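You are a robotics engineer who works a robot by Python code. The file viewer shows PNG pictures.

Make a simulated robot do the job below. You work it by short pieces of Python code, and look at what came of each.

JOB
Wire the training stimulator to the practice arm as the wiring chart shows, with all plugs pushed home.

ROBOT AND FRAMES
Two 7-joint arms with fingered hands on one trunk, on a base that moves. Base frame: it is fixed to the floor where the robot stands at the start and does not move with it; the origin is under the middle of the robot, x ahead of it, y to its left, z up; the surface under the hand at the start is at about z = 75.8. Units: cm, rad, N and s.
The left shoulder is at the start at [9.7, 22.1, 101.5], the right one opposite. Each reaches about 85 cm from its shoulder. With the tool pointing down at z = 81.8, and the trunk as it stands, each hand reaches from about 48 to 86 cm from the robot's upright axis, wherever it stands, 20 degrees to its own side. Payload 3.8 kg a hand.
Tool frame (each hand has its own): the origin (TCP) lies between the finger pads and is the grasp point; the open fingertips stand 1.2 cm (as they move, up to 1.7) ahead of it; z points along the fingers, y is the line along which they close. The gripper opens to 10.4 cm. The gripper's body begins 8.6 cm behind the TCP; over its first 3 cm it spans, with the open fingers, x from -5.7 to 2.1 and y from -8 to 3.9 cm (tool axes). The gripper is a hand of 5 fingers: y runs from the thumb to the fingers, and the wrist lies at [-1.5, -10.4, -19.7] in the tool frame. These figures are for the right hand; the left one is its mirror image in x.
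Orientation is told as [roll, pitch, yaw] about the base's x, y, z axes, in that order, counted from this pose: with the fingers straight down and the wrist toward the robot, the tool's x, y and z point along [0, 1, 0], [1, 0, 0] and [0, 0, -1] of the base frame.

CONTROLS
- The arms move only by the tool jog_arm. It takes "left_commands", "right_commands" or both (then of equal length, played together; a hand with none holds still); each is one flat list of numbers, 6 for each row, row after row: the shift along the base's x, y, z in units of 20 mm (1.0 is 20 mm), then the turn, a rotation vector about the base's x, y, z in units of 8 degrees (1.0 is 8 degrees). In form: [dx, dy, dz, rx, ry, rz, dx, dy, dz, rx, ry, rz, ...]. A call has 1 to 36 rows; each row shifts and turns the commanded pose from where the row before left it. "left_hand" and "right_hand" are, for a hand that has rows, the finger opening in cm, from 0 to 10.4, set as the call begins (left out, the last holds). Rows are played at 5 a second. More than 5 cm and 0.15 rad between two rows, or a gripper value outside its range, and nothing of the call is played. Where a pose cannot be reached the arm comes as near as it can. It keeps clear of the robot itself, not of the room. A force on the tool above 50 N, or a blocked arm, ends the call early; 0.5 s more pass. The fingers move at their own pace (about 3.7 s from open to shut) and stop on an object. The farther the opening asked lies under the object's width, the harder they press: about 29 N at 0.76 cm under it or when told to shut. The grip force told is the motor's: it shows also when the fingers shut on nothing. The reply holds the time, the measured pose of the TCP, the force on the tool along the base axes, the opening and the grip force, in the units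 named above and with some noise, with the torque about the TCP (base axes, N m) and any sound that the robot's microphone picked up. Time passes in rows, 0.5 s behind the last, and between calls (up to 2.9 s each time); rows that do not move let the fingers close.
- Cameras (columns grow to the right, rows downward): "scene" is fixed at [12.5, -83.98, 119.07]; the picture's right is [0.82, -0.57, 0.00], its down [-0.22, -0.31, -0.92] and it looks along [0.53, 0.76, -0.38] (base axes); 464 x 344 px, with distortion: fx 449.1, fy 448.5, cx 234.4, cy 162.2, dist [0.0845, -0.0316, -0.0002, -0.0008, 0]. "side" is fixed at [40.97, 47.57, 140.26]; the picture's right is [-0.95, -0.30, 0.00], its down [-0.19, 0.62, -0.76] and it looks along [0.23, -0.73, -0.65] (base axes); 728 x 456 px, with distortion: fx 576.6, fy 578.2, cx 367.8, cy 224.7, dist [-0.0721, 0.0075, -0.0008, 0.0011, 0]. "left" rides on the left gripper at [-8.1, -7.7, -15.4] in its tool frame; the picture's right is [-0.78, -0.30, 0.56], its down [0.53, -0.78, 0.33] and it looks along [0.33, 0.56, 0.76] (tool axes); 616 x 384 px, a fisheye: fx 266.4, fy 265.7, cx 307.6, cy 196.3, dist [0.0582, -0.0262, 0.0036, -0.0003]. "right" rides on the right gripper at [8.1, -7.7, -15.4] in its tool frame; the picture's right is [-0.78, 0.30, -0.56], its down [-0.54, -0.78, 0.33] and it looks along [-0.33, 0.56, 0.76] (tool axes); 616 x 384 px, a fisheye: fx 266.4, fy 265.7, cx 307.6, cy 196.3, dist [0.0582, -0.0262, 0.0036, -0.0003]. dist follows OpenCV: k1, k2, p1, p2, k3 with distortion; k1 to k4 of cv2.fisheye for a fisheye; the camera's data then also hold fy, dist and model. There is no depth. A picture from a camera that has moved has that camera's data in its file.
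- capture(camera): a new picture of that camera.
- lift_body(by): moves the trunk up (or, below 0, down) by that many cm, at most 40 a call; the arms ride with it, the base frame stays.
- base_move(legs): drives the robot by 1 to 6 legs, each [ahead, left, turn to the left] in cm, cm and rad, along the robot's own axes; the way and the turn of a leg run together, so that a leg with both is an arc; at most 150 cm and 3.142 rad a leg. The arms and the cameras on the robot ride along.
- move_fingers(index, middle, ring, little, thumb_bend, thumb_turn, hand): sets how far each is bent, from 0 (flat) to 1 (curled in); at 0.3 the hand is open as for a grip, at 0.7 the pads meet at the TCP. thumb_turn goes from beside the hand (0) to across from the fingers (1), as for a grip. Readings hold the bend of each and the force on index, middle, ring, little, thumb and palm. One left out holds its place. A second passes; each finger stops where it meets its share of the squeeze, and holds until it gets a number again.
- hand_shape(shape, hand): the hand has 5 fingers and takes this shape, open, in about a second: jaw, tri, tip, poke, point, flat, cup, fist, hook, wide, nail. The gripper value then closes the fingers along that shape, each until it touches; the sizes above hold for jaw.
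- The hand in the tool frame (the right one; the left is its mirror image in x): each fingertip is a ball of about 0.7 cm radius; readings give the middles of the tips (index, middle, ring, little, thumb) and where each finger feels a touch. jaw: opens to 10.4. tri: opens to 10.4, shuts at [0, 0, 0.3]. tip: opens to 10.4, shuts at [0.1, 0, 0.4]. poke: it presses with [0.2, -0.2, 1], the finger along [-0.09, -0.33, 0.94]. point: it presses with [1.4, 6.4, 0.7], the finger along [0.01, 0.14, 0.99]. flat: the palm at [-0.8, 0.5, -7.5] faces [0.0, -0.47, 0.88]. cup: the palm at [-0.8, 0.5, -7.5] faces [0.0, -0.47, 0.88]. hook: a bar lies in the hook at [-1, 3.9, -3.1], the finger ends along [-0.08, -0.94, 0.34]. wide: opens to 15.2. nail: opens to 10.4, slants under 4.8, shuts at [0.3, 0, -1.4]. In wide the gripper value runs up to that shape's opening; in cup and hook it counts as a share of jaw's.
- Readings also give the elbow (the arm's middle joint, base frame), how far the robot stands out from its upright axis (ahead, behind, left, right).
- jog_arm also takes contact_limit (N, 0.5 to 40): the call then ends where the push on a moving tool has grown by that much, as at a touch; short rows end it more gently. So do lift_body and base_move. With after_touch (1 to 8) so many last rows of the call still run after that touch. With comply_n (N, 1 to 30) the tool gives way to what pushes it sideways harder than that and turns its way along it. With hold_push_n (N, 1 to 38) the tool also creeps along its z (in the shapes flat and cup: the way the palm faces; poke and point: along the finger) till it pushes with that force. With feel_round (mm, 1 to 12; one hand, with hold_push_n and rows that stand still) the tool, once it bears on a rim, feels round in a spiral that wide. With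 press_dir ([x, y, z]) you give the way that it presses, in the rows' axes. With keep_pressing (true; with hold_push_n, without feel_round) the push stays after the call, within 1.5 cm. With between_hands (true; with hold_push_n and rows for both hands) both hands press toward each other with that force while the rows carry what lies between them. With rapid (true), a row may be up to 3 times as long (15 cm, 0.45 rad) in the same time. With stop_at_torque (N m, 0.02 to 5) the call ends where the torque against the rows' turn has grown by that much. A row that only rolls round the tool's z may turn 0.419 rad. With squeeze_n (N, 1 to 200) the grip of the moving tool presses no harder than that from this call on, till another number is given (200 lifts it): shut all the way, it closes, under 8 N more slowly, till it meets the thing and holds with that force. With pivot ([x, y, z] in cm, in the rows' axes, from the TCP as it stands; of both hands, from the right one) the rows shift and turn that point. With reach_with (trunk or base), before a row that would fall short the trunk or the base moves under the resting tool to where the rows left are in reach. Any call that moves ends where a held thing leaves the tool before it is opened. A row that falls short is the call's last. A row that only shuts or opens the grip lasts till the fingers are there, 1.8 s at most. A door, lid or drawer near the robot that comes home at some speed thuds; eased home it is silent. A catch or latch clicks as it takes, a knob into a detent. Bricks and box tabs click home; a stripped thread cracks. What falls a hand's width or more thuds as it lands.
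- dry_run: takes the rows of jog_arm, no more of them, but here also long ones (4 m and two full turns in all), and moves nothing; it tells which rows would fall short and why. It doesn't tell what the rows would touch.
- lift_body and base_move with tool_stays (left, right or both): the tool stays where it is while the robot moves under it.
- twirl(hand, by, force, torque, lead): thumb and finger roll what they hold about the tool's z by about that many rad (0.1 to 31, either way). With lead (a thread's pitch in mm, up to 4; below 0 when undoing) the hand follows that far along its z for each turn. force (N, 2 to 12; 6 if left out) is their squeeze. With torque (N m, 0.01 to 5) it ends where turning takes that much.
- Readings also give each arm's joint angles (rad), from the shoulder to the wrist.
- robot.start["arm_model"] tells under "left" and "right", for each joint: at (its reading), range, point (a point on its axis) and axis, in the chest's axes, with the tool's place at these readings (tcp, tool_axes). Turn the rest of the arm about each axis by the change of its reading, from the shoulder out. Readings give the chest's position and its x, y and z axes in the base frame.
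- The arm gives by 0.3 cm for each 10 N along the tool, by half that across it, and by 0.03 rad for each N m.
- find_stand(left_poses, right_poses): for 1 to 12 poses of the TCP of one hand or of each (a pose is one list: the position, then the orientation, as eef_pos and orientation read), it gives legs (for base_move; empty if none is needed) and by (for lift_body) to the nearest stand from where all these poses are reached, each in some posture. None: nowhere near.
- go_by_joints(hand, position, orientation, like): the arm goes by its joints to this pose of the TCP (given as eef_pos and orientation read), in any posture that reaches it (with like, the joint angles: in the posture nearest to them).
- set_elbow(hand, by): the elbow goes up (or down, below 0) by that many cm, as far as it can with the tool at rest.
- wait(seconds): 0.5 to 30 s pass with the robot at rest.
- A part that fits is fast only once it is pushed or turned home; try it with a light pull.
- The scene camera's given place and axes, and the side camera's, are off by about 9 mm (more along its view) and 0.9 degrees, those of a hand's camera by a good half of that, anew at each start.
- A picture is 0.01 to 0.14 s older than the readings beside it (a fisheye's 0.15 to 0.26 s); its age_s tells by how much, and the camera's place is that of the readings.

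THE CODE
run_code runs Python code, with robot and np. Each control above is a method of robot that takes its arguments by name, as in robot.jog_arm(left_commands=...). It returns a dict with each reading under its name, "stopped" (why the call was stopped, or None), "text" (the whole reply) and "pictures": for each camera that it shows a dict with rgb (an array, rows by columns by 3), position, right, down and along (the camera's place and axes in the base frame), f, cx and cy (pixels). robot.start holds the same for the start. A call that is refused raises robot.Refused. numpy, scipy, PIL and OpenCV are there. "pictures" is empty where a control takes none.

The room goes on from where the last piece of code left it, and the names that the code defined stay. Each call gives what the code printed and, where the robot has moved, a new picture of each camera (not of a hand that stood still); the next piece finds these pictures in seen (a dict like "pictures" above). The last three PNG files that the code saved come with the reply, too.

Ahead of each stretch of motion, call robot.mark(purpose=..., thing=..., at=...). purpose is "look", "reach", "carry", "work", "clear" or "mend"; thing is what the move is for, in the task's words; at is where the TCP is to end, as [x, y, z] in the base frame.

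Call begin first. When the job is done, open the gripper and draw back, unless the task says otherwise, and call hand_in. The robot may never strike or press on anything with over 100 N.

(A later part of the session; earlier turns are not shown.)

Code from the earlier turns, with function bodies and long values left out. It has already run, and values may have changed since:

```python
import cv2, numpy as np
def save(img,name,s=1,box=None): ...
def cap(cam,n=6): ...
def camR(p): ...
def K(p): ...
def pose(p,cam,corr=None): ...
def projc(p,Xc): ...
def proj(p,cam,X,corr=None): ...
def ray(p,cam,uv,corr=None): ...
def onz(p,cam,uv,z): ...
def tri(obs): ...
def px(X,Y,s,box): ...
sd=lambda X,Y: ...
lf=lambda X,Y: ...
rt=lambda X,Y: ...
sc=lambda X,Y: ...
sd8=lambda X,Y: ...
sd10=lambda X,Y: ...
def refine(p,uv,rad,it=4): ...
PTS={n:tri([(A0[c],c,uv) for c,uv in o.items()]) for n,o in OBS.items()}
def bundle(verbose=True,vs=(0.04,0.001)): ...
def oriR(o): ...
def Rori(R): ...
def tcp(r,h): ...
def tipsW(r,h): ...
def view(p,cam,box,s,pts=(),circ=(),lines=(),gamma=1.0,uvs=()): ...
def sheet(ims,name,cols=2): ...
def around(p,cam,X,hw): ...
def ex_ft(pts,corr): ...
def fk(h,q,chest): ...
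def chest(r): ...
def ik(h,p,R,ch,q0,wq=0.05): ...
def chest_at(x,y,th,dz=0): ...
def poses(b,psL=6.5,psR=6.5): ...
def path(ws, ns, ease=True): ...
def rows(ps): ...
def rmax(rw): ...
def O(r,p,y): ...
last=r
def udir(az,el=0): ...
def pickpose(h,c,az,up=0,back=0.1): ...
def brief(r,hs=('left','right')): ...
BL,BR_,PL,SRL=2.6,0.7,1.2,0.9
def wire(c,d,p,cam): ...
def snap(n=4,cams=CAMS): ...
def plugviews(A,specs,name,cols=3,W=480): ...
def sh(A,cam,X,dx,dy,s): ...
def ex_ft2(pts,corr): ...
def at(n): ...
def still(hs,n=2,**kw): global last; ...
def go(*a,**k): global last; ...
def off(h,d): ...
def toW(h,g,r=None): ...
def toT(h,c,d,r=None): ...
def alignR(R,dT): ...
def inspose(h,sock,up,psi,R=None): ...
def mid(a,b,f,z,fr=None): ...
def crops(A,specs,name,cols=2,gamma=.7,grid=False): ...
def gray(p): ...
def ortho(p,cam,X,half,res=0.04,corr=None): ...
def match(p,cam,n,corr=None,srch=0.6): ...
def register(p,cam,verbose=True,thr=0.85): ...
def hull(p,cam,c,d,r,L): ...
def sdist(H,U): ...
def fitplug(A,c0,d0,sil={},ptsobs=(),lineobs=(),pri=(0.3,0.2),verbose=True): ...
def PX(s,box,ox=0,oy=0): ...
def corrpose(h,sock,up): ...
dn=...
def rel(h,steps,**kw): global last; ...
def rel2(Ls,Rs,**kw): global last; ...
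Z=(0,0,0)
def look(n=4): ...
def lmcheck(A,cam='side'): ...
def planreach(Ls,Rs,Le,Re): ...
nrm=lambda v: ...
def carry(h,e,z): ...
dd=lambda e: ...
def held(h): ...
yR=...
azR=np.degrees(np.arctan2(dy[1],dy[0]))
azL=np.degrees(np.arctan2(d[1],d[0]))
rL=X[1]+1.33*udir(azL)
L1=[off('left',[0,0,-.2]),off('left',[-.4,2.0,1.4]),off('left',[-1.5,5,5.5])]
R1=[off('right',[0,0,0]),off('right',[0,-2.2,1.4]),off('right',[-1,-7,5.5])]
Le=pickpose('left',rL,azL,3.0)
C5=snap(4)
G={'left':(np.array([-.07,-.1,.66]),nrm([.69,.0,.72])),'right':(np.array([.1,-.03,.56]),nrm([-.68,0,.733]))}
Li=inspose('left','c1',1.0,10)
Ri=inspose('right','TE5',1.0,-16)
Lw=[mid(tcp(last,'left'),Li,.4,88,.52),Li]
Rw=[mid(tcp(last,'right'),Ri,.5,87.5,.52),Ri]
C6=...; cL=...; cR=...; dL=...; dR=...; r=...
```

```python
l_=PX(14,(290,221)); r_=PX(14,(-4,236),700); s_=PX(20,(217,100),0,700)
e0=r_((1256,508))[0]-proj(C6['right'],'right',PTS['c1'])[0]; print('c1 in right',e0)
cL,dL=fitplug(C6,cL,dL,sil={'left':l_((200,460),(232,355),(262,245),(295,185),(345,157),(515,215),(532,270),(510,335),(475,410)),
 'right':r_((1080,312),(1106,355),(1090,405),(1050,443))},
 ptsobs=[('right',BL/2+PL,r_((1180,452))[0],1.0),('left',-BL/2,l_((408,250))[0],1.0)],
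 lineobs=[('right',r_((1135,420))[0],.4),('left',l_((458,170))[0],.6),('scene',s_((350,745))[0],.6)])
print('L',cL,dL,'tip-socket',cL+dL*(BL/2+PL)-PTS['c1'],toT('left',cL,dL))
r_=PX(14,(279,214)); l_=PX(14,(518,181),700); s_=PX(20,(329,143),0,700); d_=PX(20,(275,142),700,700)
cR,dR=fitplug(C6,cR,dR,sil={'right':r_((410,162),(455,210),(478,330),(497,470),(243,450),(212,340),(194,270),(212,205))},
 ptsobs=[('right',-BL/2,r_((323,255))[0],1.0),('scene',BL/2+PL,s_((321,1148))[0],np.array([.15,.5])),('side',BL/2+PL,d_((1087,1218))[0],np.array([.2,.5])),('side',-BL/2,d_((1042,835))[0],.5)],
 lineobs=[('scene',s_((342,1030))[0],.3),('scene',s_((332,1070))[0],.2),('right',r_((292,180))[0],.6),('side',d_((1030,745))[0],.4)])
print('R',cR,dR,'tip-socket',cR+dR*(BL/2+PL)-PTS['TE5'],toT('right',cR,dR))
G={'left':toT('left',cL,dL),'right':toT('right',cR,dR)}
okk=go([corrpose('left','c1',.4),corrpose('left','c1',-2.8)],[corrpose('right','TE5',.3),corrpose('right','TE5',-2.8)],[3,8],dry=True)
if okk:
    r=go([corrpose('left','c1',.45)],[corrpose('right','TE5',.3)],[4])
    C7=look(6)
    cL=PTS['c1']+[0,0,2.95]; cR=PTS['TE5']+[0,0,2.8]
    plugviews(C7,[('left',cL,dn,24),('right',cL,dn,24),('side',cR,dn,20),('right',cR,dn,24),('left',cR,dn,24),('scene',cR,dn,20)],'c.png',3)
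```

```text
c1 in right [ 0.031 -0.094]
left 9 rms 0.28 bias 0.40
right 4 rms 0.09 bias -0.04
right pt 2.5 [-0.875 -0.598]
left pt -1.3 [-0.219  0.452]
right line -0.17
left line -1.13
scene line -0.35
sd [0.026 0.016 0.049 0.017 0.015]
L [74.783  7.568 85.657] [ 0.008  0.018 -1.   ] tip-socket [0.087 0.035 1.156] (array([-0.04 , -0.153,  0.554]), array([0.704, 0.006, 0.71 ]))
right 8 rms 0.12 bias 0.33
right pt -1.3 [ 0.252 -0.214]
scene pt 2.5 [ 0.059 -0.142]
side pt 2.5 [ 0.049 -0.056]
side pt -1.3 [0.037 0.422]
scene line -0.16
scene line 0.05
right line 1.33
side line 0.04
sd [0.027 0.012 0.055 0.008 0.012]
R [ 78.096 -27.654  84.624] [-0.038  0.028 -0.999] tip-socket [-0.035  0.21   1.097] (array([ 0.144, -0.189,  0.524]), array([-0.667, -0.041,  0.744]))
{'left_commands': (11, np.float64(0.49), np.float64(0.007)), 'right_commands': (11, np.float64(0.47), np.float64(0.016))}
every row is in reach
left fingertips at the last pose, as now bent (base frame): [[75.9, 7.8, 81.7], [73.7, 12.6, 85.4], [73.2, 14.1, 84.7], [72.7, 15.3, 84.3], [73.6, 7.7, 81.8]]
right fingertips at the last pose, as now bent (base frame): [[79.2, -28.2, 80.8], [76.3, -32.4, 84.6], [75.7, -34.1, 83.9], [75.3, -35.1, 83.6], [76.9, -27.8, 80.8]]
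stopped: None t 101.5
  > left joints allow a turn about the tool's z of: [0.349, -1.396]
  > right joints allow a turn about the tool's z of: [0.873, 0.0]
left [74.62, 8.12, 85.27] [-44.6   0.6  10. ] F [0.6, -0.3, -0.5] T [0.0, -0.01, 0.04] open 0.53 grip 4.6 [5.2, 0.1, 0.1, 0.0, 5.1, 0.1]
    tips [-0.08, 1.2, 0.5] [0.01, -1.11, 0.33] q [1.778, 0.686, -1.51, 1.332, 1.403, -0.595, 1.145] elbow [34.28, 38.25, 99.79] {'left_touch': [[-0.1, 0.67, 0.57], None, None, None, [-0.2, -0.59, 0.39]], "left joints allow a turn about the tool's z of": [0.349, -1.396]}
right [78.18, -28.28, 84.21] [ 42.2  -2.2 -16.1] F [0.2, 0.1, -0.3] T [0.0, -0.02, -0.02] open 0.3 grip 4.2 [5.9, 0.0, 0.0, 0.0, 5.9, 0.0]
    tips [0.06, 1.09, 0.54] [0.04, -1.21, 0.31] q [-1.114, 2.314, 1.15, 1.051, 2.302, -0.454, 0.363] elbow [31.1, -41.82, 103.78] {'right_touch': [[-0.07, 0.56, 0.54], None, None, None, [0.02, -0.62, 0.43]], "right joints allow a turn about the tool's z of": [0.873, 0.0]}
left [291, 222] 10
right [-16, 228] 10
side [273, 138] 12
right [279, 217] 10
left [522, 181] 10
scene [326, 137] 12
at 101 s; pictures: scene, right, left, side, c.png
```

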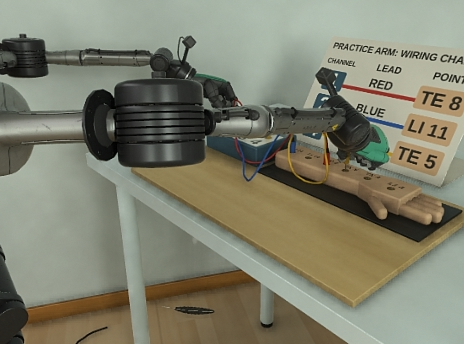

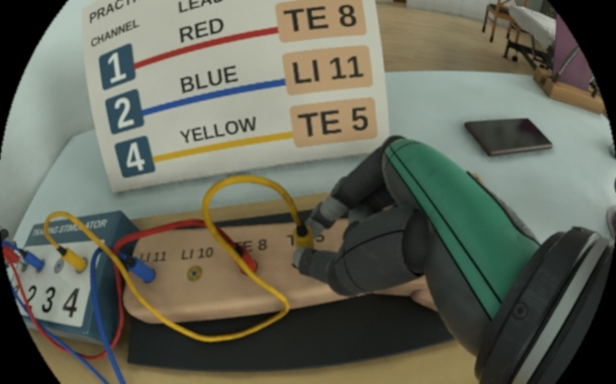

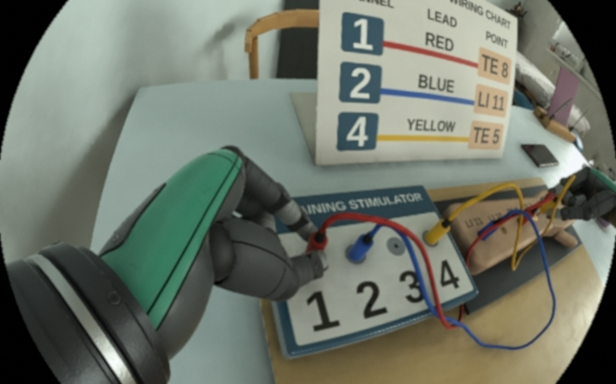

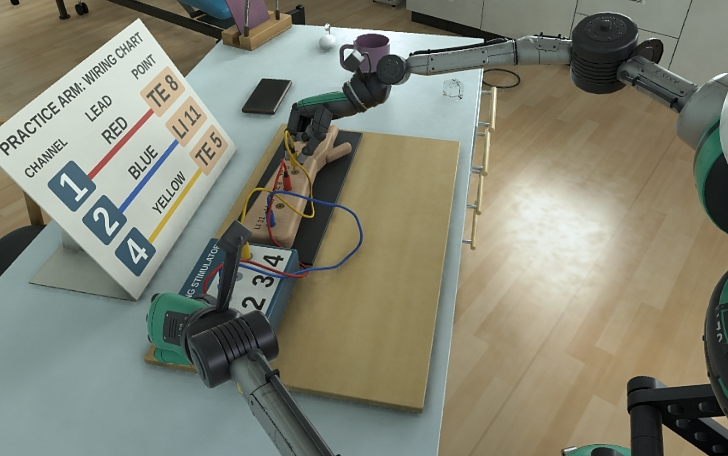

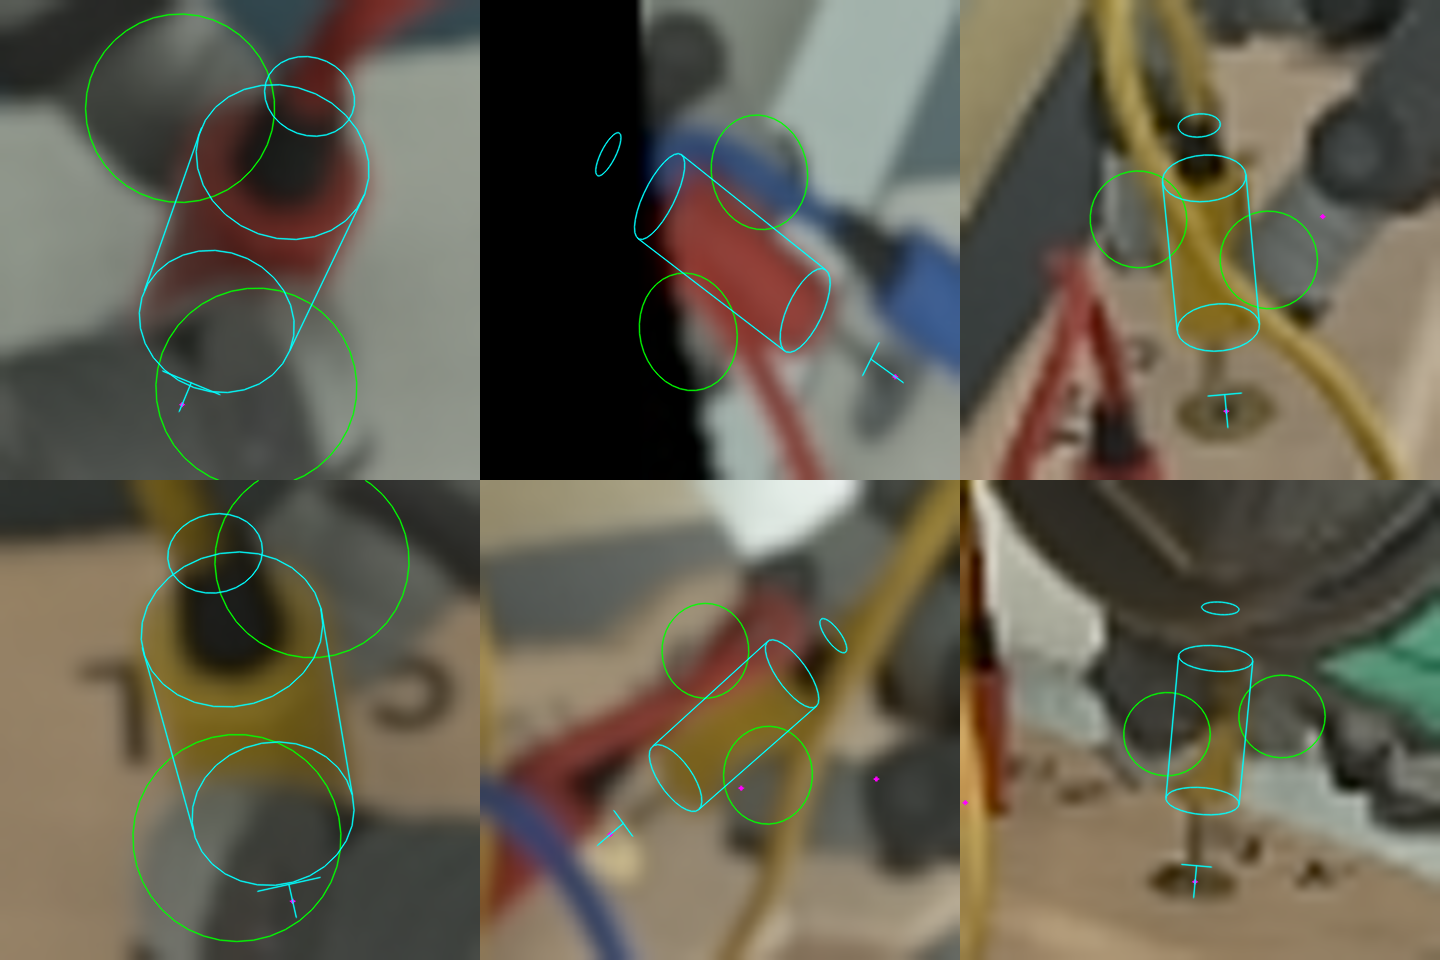

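```python
robot.mark(purpose='work',thing='yellow plug into TE 5, red plug into channel 1',at=[float(v) for v in tcp(last,'right')[0]+[0,0,-1.7]])
z0={h:tcp(last,h)[0][2] for h in('left','right')}
r=rel2([(-.02,0,-.08)]+[(0,0,-.14)]*7,[(-.07,-.05,-.03)]+[(0,0,-.14)]*7,contact_limit=4)
C8=look()
cL=PTS['c1']+[0,0,2.95+tcp(last,'left')[0][2]-z0['left']]; cR=PTS['TE5']+[0,0,2.8+tcp(last,'right')[0][2]-z0['right']]; print(cL,cR)
plugviews(C8,[('left',cL,dn,24),('right',cL,dn,24),('side',cR,dn,20),('right',cR,dn,24),('left',cR,dn,24),('scene',cR,dn,20)],'c.png',3)
```

```text
stopped: stopped in row 8 (left hand): the force on the tool changed by as much as was asked; the commanded pose now lies on the row's line, as far along as the tool got t 103.8
  > left joints allow a turn about the tool's z of: [0.175, -1.396]
  > right joints allow a turn about the tool's z of: [0.873, 0.0]
  > stopped in row 8 (left hand): the force on the tool changed by as much as was asked; the commanded pose now lies on the row's line, as far along as the tool got
left [74.71, 7.98, 84.49] [-44.5   0.6  10. ] F [-0.2, 0.2, -0.3] T [0.0, -0.02, 0.0] open 0.44 grip 10.5 [9.2, 0.0, 0.0, 0.0, 9.2, 0.0]
    tips [-0.12, 1.1, 0.52] [0.01, -1.11, 0.33] q [1.763, 0.684, -1.51, 1.332, 1.389, -0.583, 1.15] elbow [34.03, 38.34, 98.93] {'left_touch': [[-0.21, 0.69, 0.58], None, None, None, [-0.04, -0.62, 0.52]], "left joints allow a turn about the tool's z of": [0.175, -1.396]}
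right [77.87, -28.41, 83.4] [ 41.9  -2.2 -16.2] F [0.7, -0.2, 0.7] T [0.0, -0.02, 0.0] open 0.2 grip 6.0 [7.1, 0.0, 0.1, 0.0, 6.6, 0.0]
    tips [0.06, 1.09, 0.54] [0.04, -1.21, 0.31] q [-1.131, 2.311, 1.157, 1.051, 2.307, -0.443, 0.347] elbow [31.37, -41.75, 103.38] {'right_touch': [[0.07, 0.57, 0.56], None, None, None, [0.09, -0.61, 0.38]], "right joints allow a turn about the tool's z of": [0.873, 0.0]}
[74.717  7.577 84.171] [ 78.036 -27.794  83.02 ]
left [290, 221] 10
right [-16, 229] 10
side [273, 142] 12
right [278, 217] 10
left [522, 181] 10
scene [325, 141] 12
at 104 s; pictures: scene, right, left, side, c.png
```

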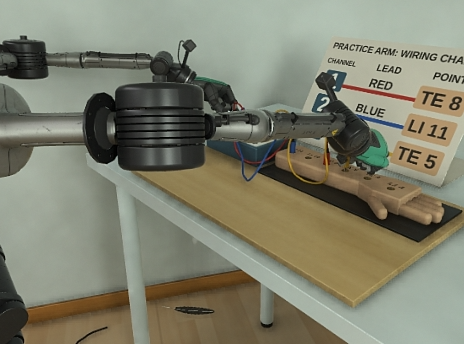

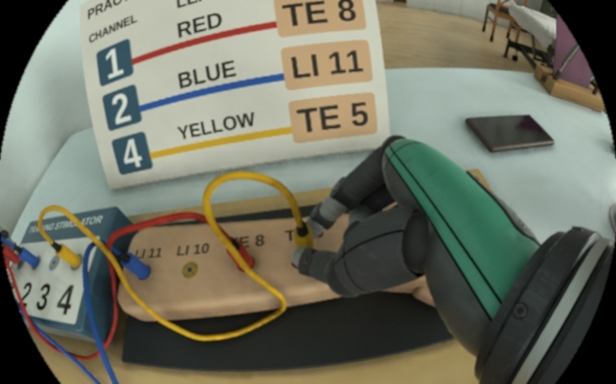

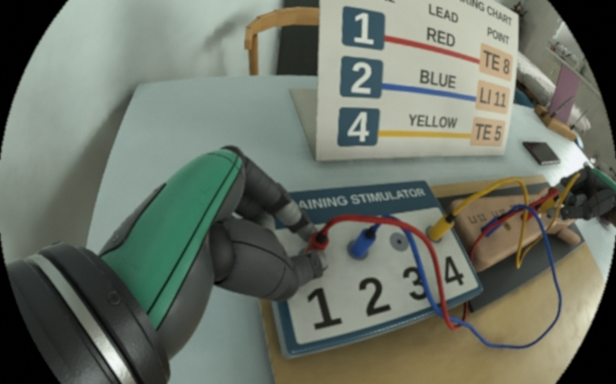

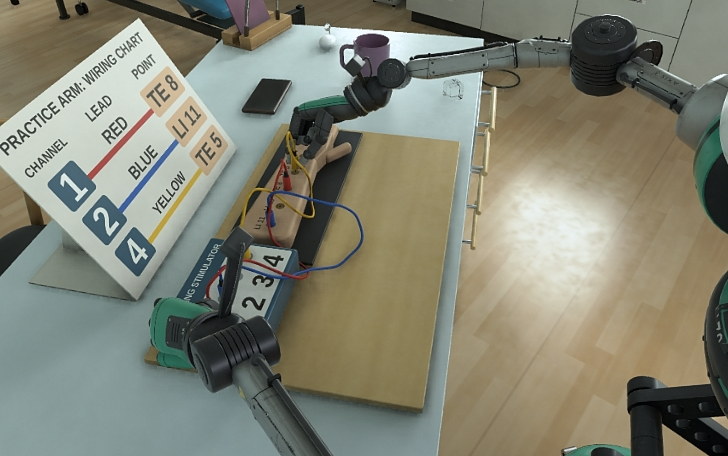

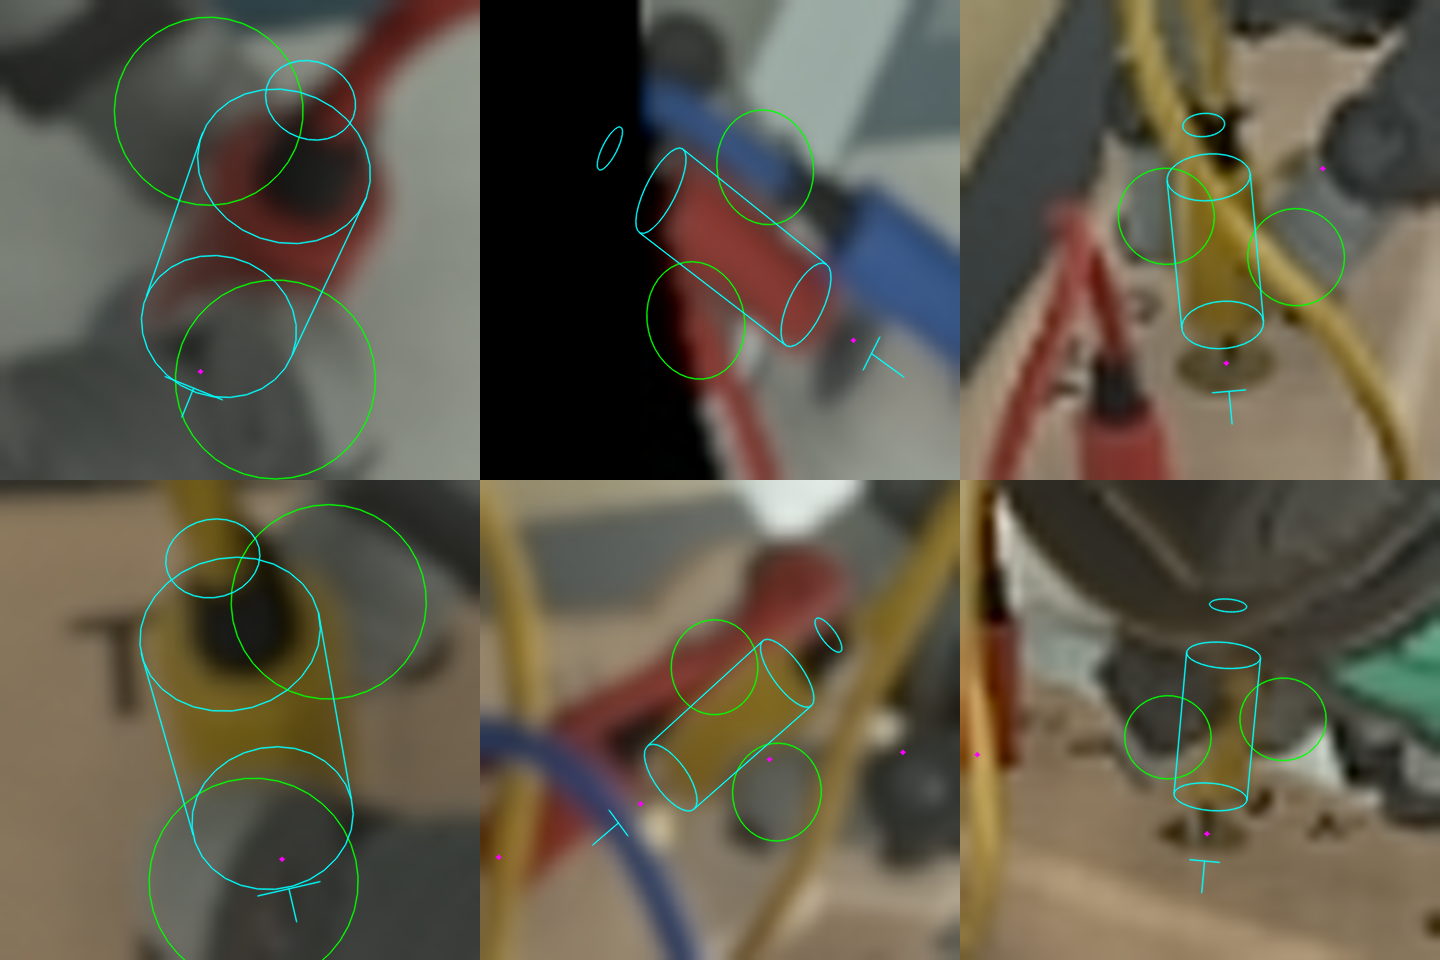

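```python
r=rel2([(0,.05,-.03)]*2+[Z],[(.02,.04,-.1)]*2+[(0,0,-.14)],contact_limit=5)
if held('right'):
    r=rel('right',[(0,0,-.175)]*12,contact_limit=14,squeeze_n=20)
    if 'snap' in r['text']:
        fz=last['right_contact_force'][2]; u=0.07*fz+0.22
        r=rel('right',[(-.04,0,u*.5),(-.02,0,u*.3),(0,0,u*.2),Z,Z])
C8=look()
cL=PTS['c1']+[0,0,2.0]; cR=PTS['TE5']+[0,0,1.3]
brief(last,['left'])
plugviews(C8,[('left',cL,dn,24),('right',cL,dn,24),('side',cR,dn,20),('right',cR,dn,24),('left',cR,dn,24),('scene',cR,dn,20)],'c.png',3)
```

```text
stopped: None t 104.9
  > left joints allow a turn about the tool's z of: [0.175, -1.396]
  > right joints allow a turn about the tool's z of: [0.873, 0.0]
left [74.55, 8.14, 84.44] [-44.5   0.6  10. ] F [0.1, -0.1, 1.3] T [-0.02, 0.0, 0.0] open 0.45 grip 4.8 [4.3, 0.0, 0.0, 0.0, 4.5, 0.0]
    tips [-0.13, 1.24, 0.47] [0.01, -1.11, 0.33] q [1.761, 0.686, -1.51, 1.332, 1.393, -0.581, 1.145] elbow [33.85, 38.34, 99.21] {'left_touch': [[-0.25, 0.72, 0.59], None, None, None, [-0.18, -0.45, 0.35]], "left joints allow a turn about the tool's z of": [0.175, -1.396]}
right [77.95, -28.31, 83.2] [ 42.1  -2.4 -16.1] F [-0.2, -0.5, 4.2] T [0.01, -0.03, -0.02] open 0.5 grip 8.3 [7.9, 0.0, 0.0, 0.0, 6.8, 0.0]
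    tips [0.06, 1.09, 0.54] [0.09, -1.13, 0.35] q [-1.136, 2.311, 1.157, 1.054, 2.307, -0.435, 0.347] elbow [31.13, -42.07, 103.61] {'right_touch': [[-0.04, 0.59, 0.5], None, None, None, [0.08, -0.53, 0.34]], "right joints allow a turn about the tool's z of": [0.873, 0.0]}
stopped: stopped in row 12 (right hand): the force on the tool changed by as much as was asked; the commanded pose now lies on the row's line, as far along as the tool got t 108.0
  > right joints allow a turn about the tool's z of: [0.873, 0.0]
  > heard: snap
  > stopped in row 12 (right hand): the force on the tool changed by as much as was asked; the commanded pose now lies on the row's line, as far along as the tool got
right [77.94, -28.33, 82.15] [ 42.2  -2.8 -16.2] F [-0.5, 0.1, 3.9] T [0.01, 0.01, -0.02] open 0.4 grip 20.0 [20.9, 0.0, 0.1, 0.1, 21.4, 0.0]
    tips [0.15, 1.02, 0.5] [0.2, -1.13, 0.26] q [-1.15, 2.32, 1.143, 1.042, 2.356, -0.41, 0.302] elbow [31.49, -41.62, 103.01] {'right_touch': [[0.02, 0.52, 0.36], None, None, None, [0.15, -0.58, 0.37]], "right joints allow a turn about the tool's z of": [0.873, 0.0]}
stopped: None t 109.1
  > right joints allow a turn about the tool's z of: [0.873, 0.0]
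right [78.04, -28.34, 82.32] [ 42.3  -2.6 -16.3] F [1.8, 0.0, -2.4] T [-0.03, -0.03, -0.03] open 0.37 grip 19.9 [21.1, 0.0, 0.1, 0.0, 19.4, 0.0]
    tips [0.15, 1.02, 0.5] [0.11, -1.08, 0.27] q [-1.14, 2.316, 1.134, 1.051, 2.351, -0.41, 0.316] elbow [31.51, -41.61, 103.02] {'right_mean force': [1.71, -1.0, -1.81], 'right_touch': [[0.05, 0.63, 0.38], None, None, None, [0.14, -0.64, 0.28]], "right joints allow a turn about the tool's z of": [0.873, 0.0]}
stopped: None t 109.1
  > right joints allow a turn about the tool's z of: [0.873, 0.0]
left [74.73, 8.14, 84.48] [-44.5   0.6  10. ] F [-0.6, 0.1, 2.0] T [-0.02, 0.0, -0.01] open 0.47 grip 4.4 [4.2, 0.1, 0.1, 0.0, 4.5, 0.1]
    tips [-0.13, 1.24, 0.47] [-0.09, -1.1, 0.34] q [1.761, 0.688, -1.508, 1.332, 1.391, -0.581, 1.147] elbow [33.88, 38.31, 99.02] {"left joints allow a turn about the tool's z of": [0.175, -1.396], 'left_mean force': [-0.12, 0.19, 1.27], 'left_touch': [[-0.2, 0.63, 0.62], None, None, None, [-0.22, -0.53, 0.58]]}
left [291, 222] 10
right [-20, 227] 10
side [274, 145] 12
right [279, 215] 10
left [519, 183] 10
scene [325, 144] 12
at 109 s; pictures: scene, right, side, c.png
```

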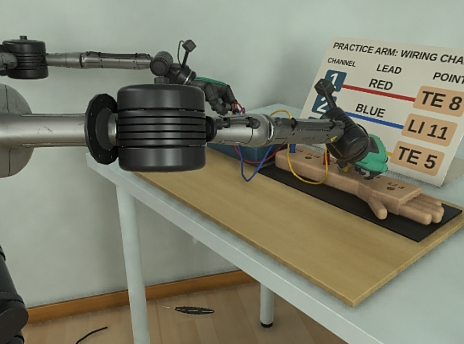

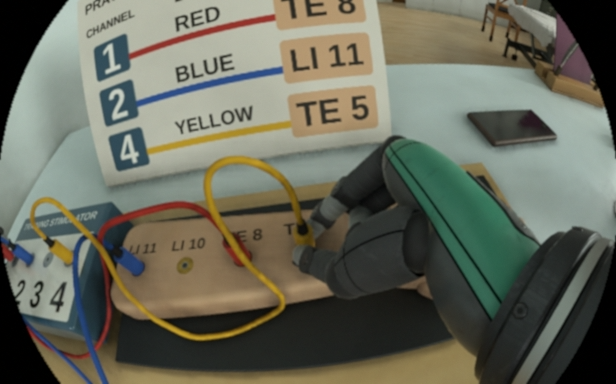

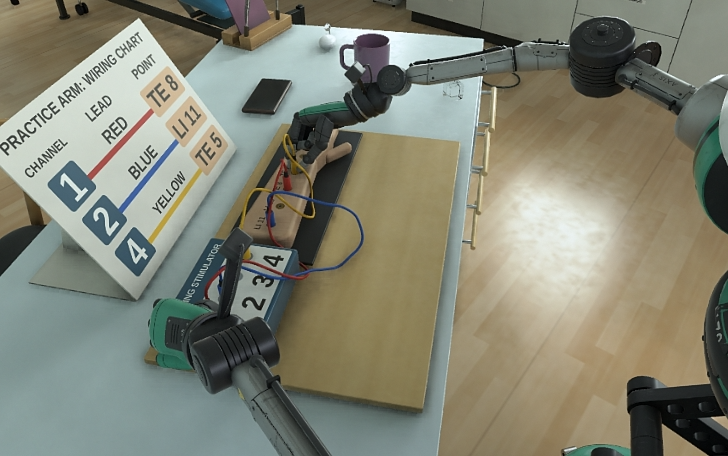

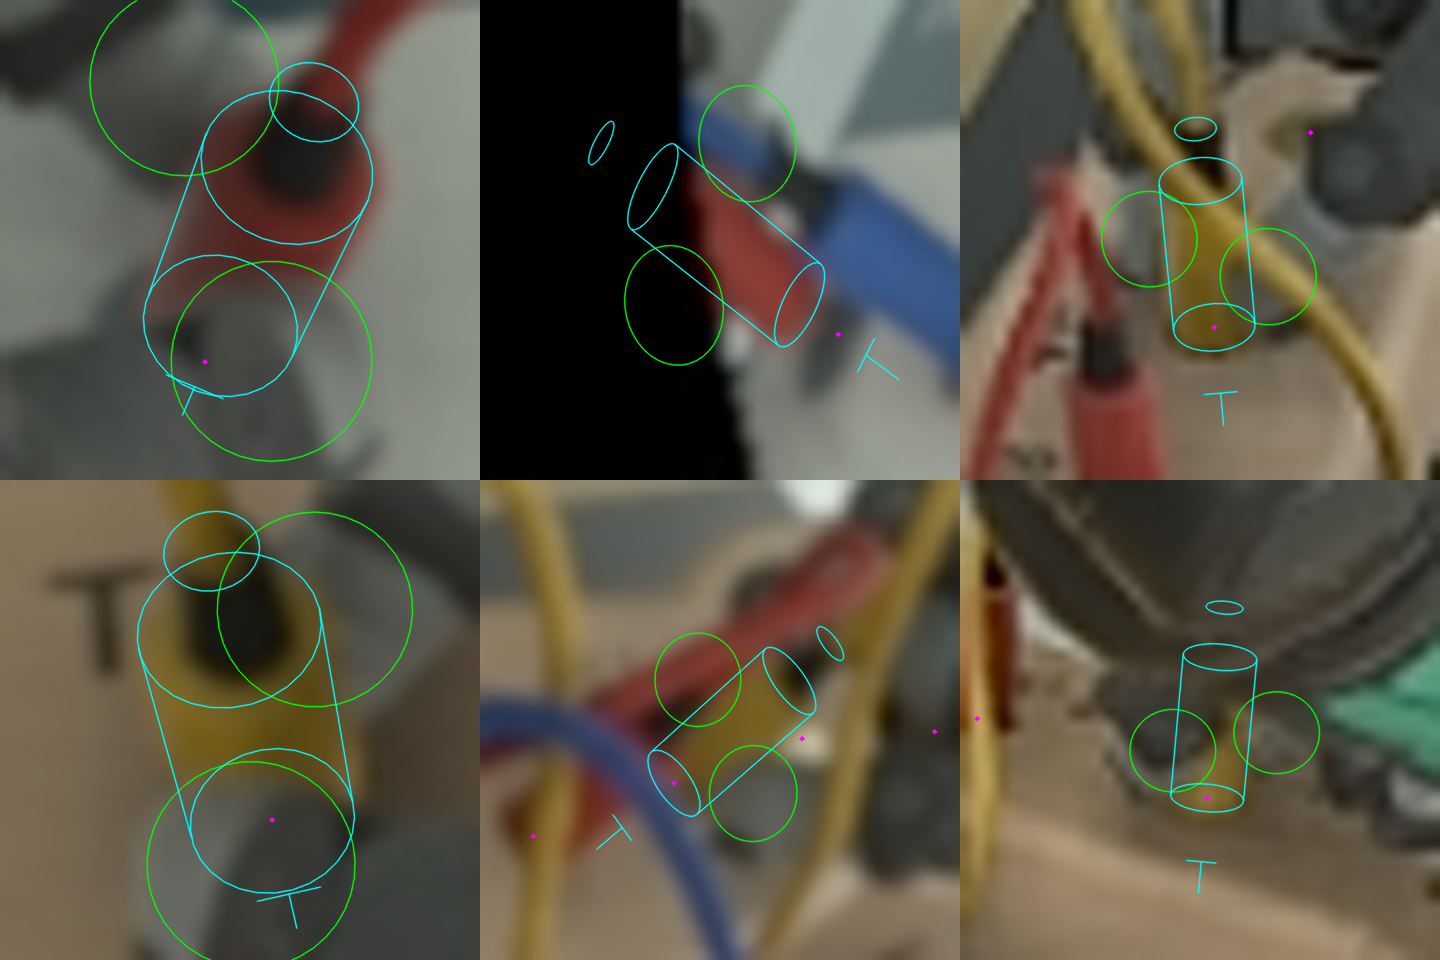

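```python
robot.mark(purpose='work',thing='red plug into channel 1',at=[float(v) for v in tcp(last,'left')[0]+[0,0,-.9]])
r=rel2([(-.03,.04,-.08),(0,0,-.06)],[(0,0,-.1),Z],right_hand=3.0)
if held('left'):
    r=rel('left',[(0,0,-.18)]*12,contact_limit=13,squeeze_n=22)
    if 'snap' in r['text']:
        fz=last['left_contact_force'][2]; u=(0.07 if r['stopped'] else 0.095)*fz+0.22
        r=rel('left',[(-.04,0,u*.5),(-.02,0,u*.3),(0,0,u*.2),Z,Z])
C9=look()
cL=PTS['c1']+[0,0,1.3]
plugviews(C9,[('left',cL,dn,24),('right',cL,dn,24),('side',cR,dn,20),('right',cR,dn,24),('left',cR,dn,24),('scene',cR,dn,20)],'c.png',3)
```

```text
stopped: None t 110.0
  > left joints allow a turn about the tool's z of: [0.175, -1.396]
  > right joints allow a turn about the tool's z of: [0.873, 0.0]
left [74.68, 8.25, 84.32] [-44.5   0.5  10. ] F [0.5, 0.5, 2.7] T [-0.04, -0.05, -0.01] open 0.56 grip 7.5 [5.7, 0.1, 0.1, 0.1, 5.3, 0.2]
    tips [-0.13, 1.12, 0.44] [-0.09, -1.1, 0.34] q [1.756, 0.688, -1.508, 1.333, 1.389, -0.576, 1.145] elbow [33.54, 38.52, 99.0] {'left_touch': [[-0.17, 0.63, 0.63], None, None, None, [-0.29, -0.59, 0.4]], "left joints allow a turn about the tool's z of": [0.175, -1.396]}
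right [77.9, -28.23, 82.31] [ 42.3  -2.6 -16.3] F [0.3, 0.6, -0.6] T [0.01, 0.0, -0.02] open 1.21 grip 0.0 [0.0, 0.0, 0.1, 0.0, 0.0, 0.1]
    tips [0.01, 1.42, 0.38] [0.05, -1.32, 0.24] q [-1.141, 2.318, 1.136, 1.051, 2.353, -0.41, 0.316] elbow [31.51, -41.61, 103.02] {"right joints allow a turn about the tool's z of": [0.873, 0.0]}
stopped: stopped in row 12 (left hand): the force on the tool changed by as much as was asked; the commanded pose now lies on the row's line, as far along as the tool got t 113.0
  > left joints allow a turn about the tool's z of: [0.175, -1.396]
  > heard: snap
  > stopped in row 12 (left hand): the force on the tool changed by as much as was asked; the commanded pose now lies on the row's line, as far along as the tool got
left [74.74, 8.23, 83.57] [-45.    0.2  10.1] F [-0.5, 0.4, 4.4] T [-0.04, -0.02, -0.01] open 0.43 grip 21.8 [19.7, 0.0, 0.0, 0.0, 20.0, 0.1]
    tips [-0.05, 0.98, 0.47] [-0.05, -0.99, 0.22] q [1.733, 0.689, -1.499, 1.33, 1.374, -0.557, 1.145] elbow [33.88, 38.11, 98.2] {'left_touch': [[-0.2, 0.62, 0.54], None, None, None, [-0.36, -0.47, 0.44]], "left joints allow a turn about the tool's z of": [0.175, -1.396]}
stopped: None t 114.5
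  > left joints allow a turn about the tool's z of: [0.175, -1.396]
left [74.52, 8.12, 83.71] [-44.5   0.7  10.1] F [-0.7, 0.5, -3.8] T [-0.02, 0.05, 0.02] open 0.43 grip 22.2 [16.3, 0.1, 0.0, 0.0, 16.4, 0.0]
    tips [-0.15, 1.0, 0.47] [0.04, -0.84, 0.17] q [1.74, 0.688, -1.497, 1.335, 1.372, -0.576, 1.152] elbow [33.91, 38.41, 98.53] {'left_mean force': [-0.16, 0.78, -3.28], 'left_touch': [[-0.18, 0.72, 0.43], None, None, None, [-0.05, -0.45, 0.45]], "left joints allow a turn about the tool's z of": [0.175, -1.396]}
left [292, 221] 10
right [-16, 230] 10
side [274, 145] 12
right [280, 215] 10
left [523, 181] 10
scene [325, 144] 12
at 114 s; pictures: scene, right, left, side, c.png
```

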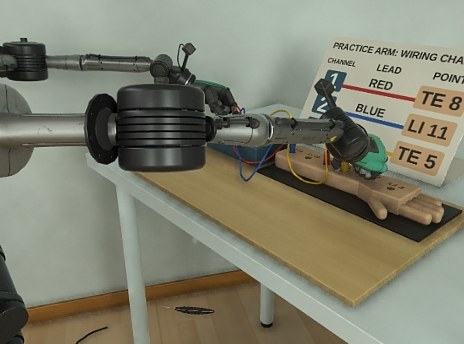

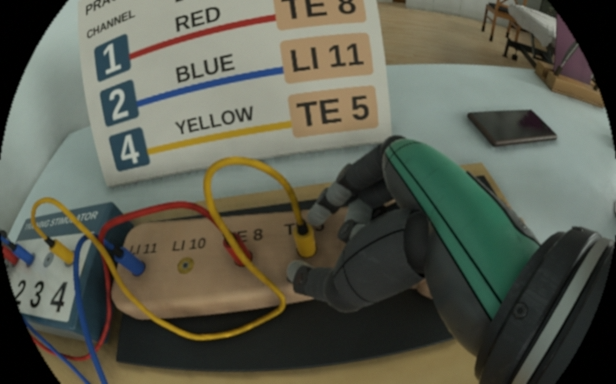

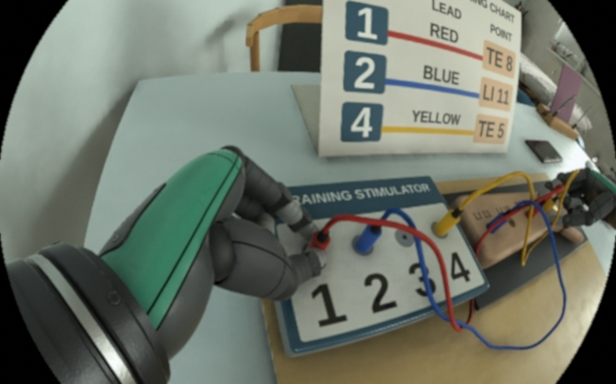

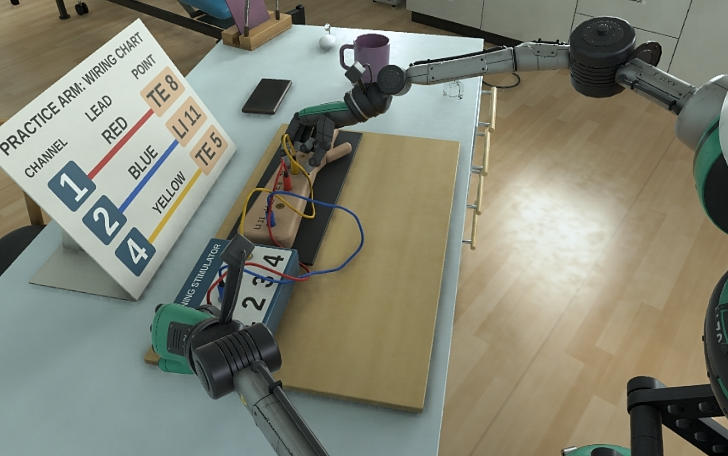

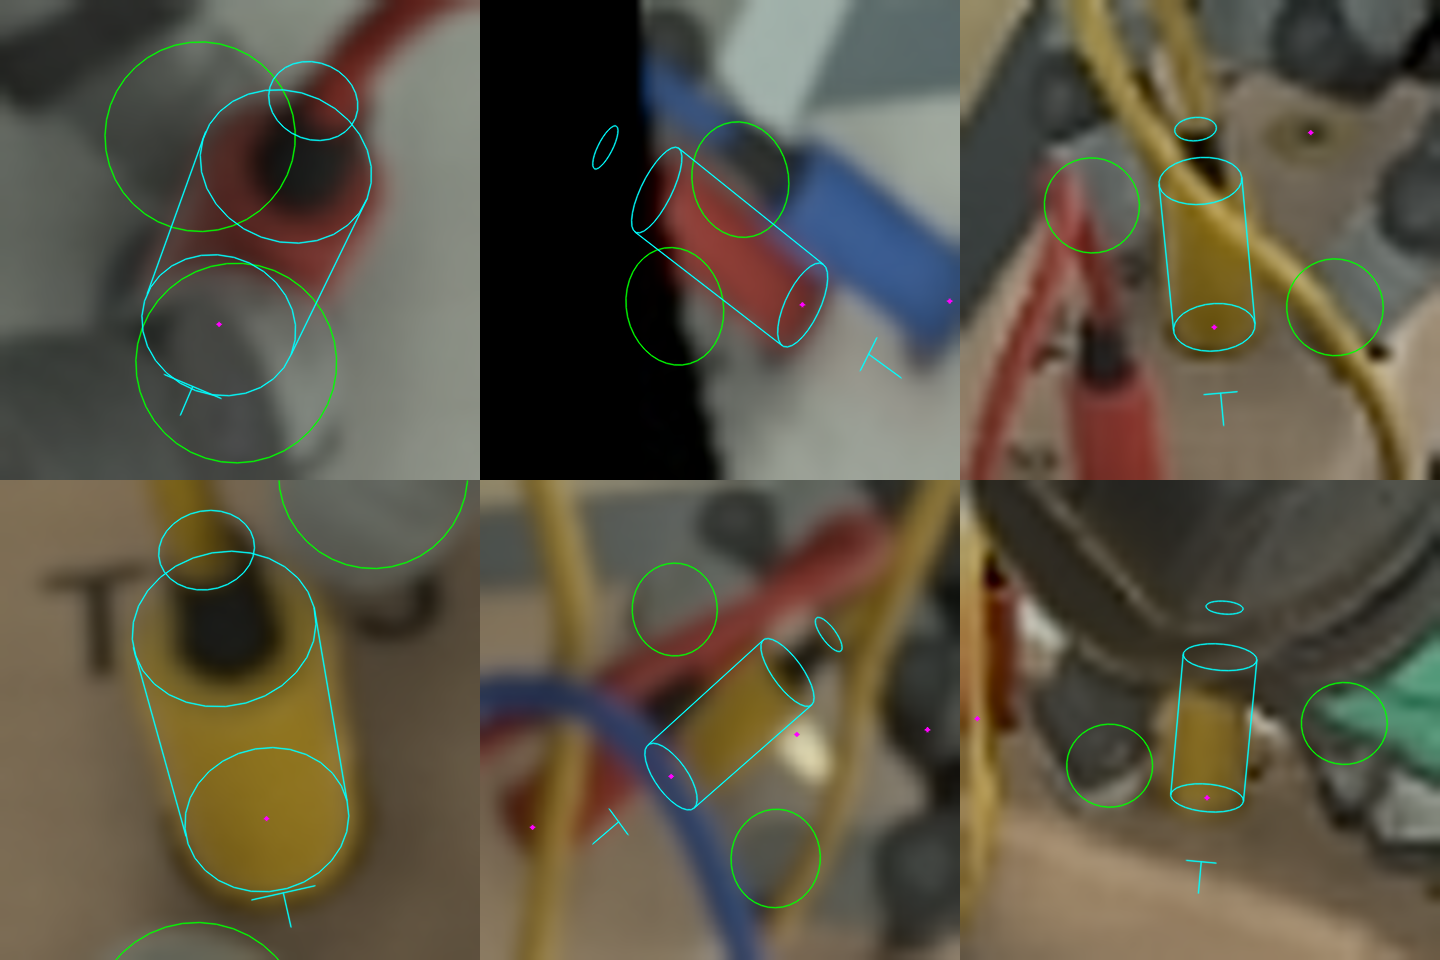

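```python
L1=[off('left',[0,0,-.2]),off('left',[-.4,2.0,1.4]),off('left',[-1.5,5,5.5])]
R1=[off('right',[0,-.8,.4]),off('right',[-.3,-2.6,1.6]),off('right',[-1.5,-7,5.5])]
Lw=[(np.array([66,14,96.]),O(-32,0,6)),(np.array([55,10,101.]),O(-15,0,0))]
Rw=[(np.array([68,-39,96.]),O(30,0,-10)),(np.array([53,-39,103.]),O(10,0,0))]
if go(L1+Lw,R1+Rw,[3,2,4,5,7],dry=True,ease=False):
    robot.mark(purpose='clear',thing='wired stimulator and practice arm',at=[55.,10.,101.])
    r=go(L1,R1,[3,2,4],ease=False,left_hand=3.0)
    if not r['stopped']: r=go(Lw,Rw,[5,7],left_hand=10.4,right_hand=10.4)
F=look(8); lmcheck(F)
plugviews(F,[(c,PTS[s]+[0,0,1.3],dn,15 if c=='scene' else 20) for c in('scene','side') for s in('c1','c2','c4','LI11','TE8','TE5')],'a.png',4,W=360)
save(F['side']['rgb'],'b.png',5,(140,110,400,390))
save(F['scene']['rgb'],'c.png',7,(195,80,395,210))
```

```text
{'left_commands': (21, np.float64(2.21), np.float64(0.046)), 'right_commands': (21, np.float64(2.81), np.float64(0.056))}
every row is in reach
left fingertips at the last pose, as now bent (base frame): [[56.1, 9.8, 100.6], [54.9, 12.5, 106.5], [54.7, 14.2, 106.8], [54.6, 15.5, 107.0], [54.3, 10.1, 100.8]]
right fingertips at the last pose, as now bent (base frame): [[55.0, -39.0, 102.5], [52.5, -40.8, 107.5], [52.2, -42.5, 107.9], [52.1, -43.7, 108.4], [50.5, -39.0, 102.7]]
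stopped: None t 116.8
  > left joints allow a turn about the tool's z of: [1.396, -1.571]
  > right joints allow a turn about the tool's z of: [1.047, -0.349]
left [73.04, 13.26, 89.35] [-44.7   0.6  10.1] F [-0.3, -0.2, 0.1] T [-0.02, -0.05, -0.01] open 3.14 grip 0.1 [0.0, 0.0, 0.0, 0.1, 0.1, 0.0]
    tips [-0.01, 2.32, 0.36] [-0.05, -2.31, 0.27] q [1.785, 0.831, -1.415, 1.424, 1.489, -0.686, 1.042] elbow [31.19, 41.62, 99.94] {"left joints allow a turn about the tool's z of": [1.396, -1.571]}
right [76.35, -35.35, 87.93] [ 42.3  -2.6 -16.3] F [-0.2, 0.6, 0.1] T [-0.03, -0.02, 0.03] open 3.08 grip 0.1 [0.0, 0.1, 0.0, 0.0, 0.1, 0.1]
    tips [-0.03, 2.26, 0.41] [-0.01, -2.27, 0.27] q [-1.075, 2.206, 1.203, 0.995, 2.379, -0.606, 0.209] elbow [28.87, -43.99, 104.42] {"right joints allow a turn about the tool's z of": [1.047, -0.349]}
stopped: None t 119.6
  > left joints allow a turn about the tool's z of: [2.618, -2.269]
  > right joints allow a turn about the tool's z of: [2.094, -1.745]
left [55.0, 9.88, 100.99] [-14.9  -0.1  -0.2] F [-0.6, 0.9, 0.1] T [-0.02, -0.02, 0.0] open 9.77 grip 0.0 [0.0, 0.0, 0.1, 0.0, 0.0, 0.0]
    tips [-0.04, 5.82, 0.12] [0.02, -5.91, 0.25] q [2.215, 0.902, -1.408, 1.953, 1.454, -1.375, 1.18] elbow [28.53, 42.93, 108.74] {"left joints allow a turn about the tool's z of": [2.618, -2.269]}
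right [52.87, -39.0, 102.91] [ 9.9 -0.3 -0.3] F [0.8, 0.0, 0.0] T [-0.05, -0.02, -0.01] open 9.62 grip 0.0 [0.0, 0.1, 0.0, 0.0, 0.0, 0.0]
    tips [-0.05, 5.61, 0.26] [0.01, -5.89, 0.22] q [-0.243, 1.707, 1.072, 1.752, 1.724, -1.384, 0.391] elbow [14.3, -50.76, 106.39] {"right joints allow a turn about the tool's z of": [2.094, -1.745]}
side {'LI10': [-0.03, 0.03], 'TE4': [-0.03, 0.04], 'LI4': [-0.03, 0.02], 'dc1': [-0.01, 0.01], 'dc2': [-0.01, 0.0], 'tLI4': [-0.02, 0.03], 'tc2': [-0.01, 0.01], 'tc3': [-0.0, 0.01], 'tc4': [-0.01, 0.01]}
scene [218, 105] 12
scene [229, 109] 12
scene [252, 117] 12
scene [277, 131] 12
scene [311, 142] 12
scene [330, 149] 12
side [190, 294] 9
side [202, 271] 9
side [224, 229] 9
side [249, 197] 9
side [266, 161] 9
side [274, 145] 9
at 122 s; pictures: scene, right, left, side, a.png, b.png, c.png
```

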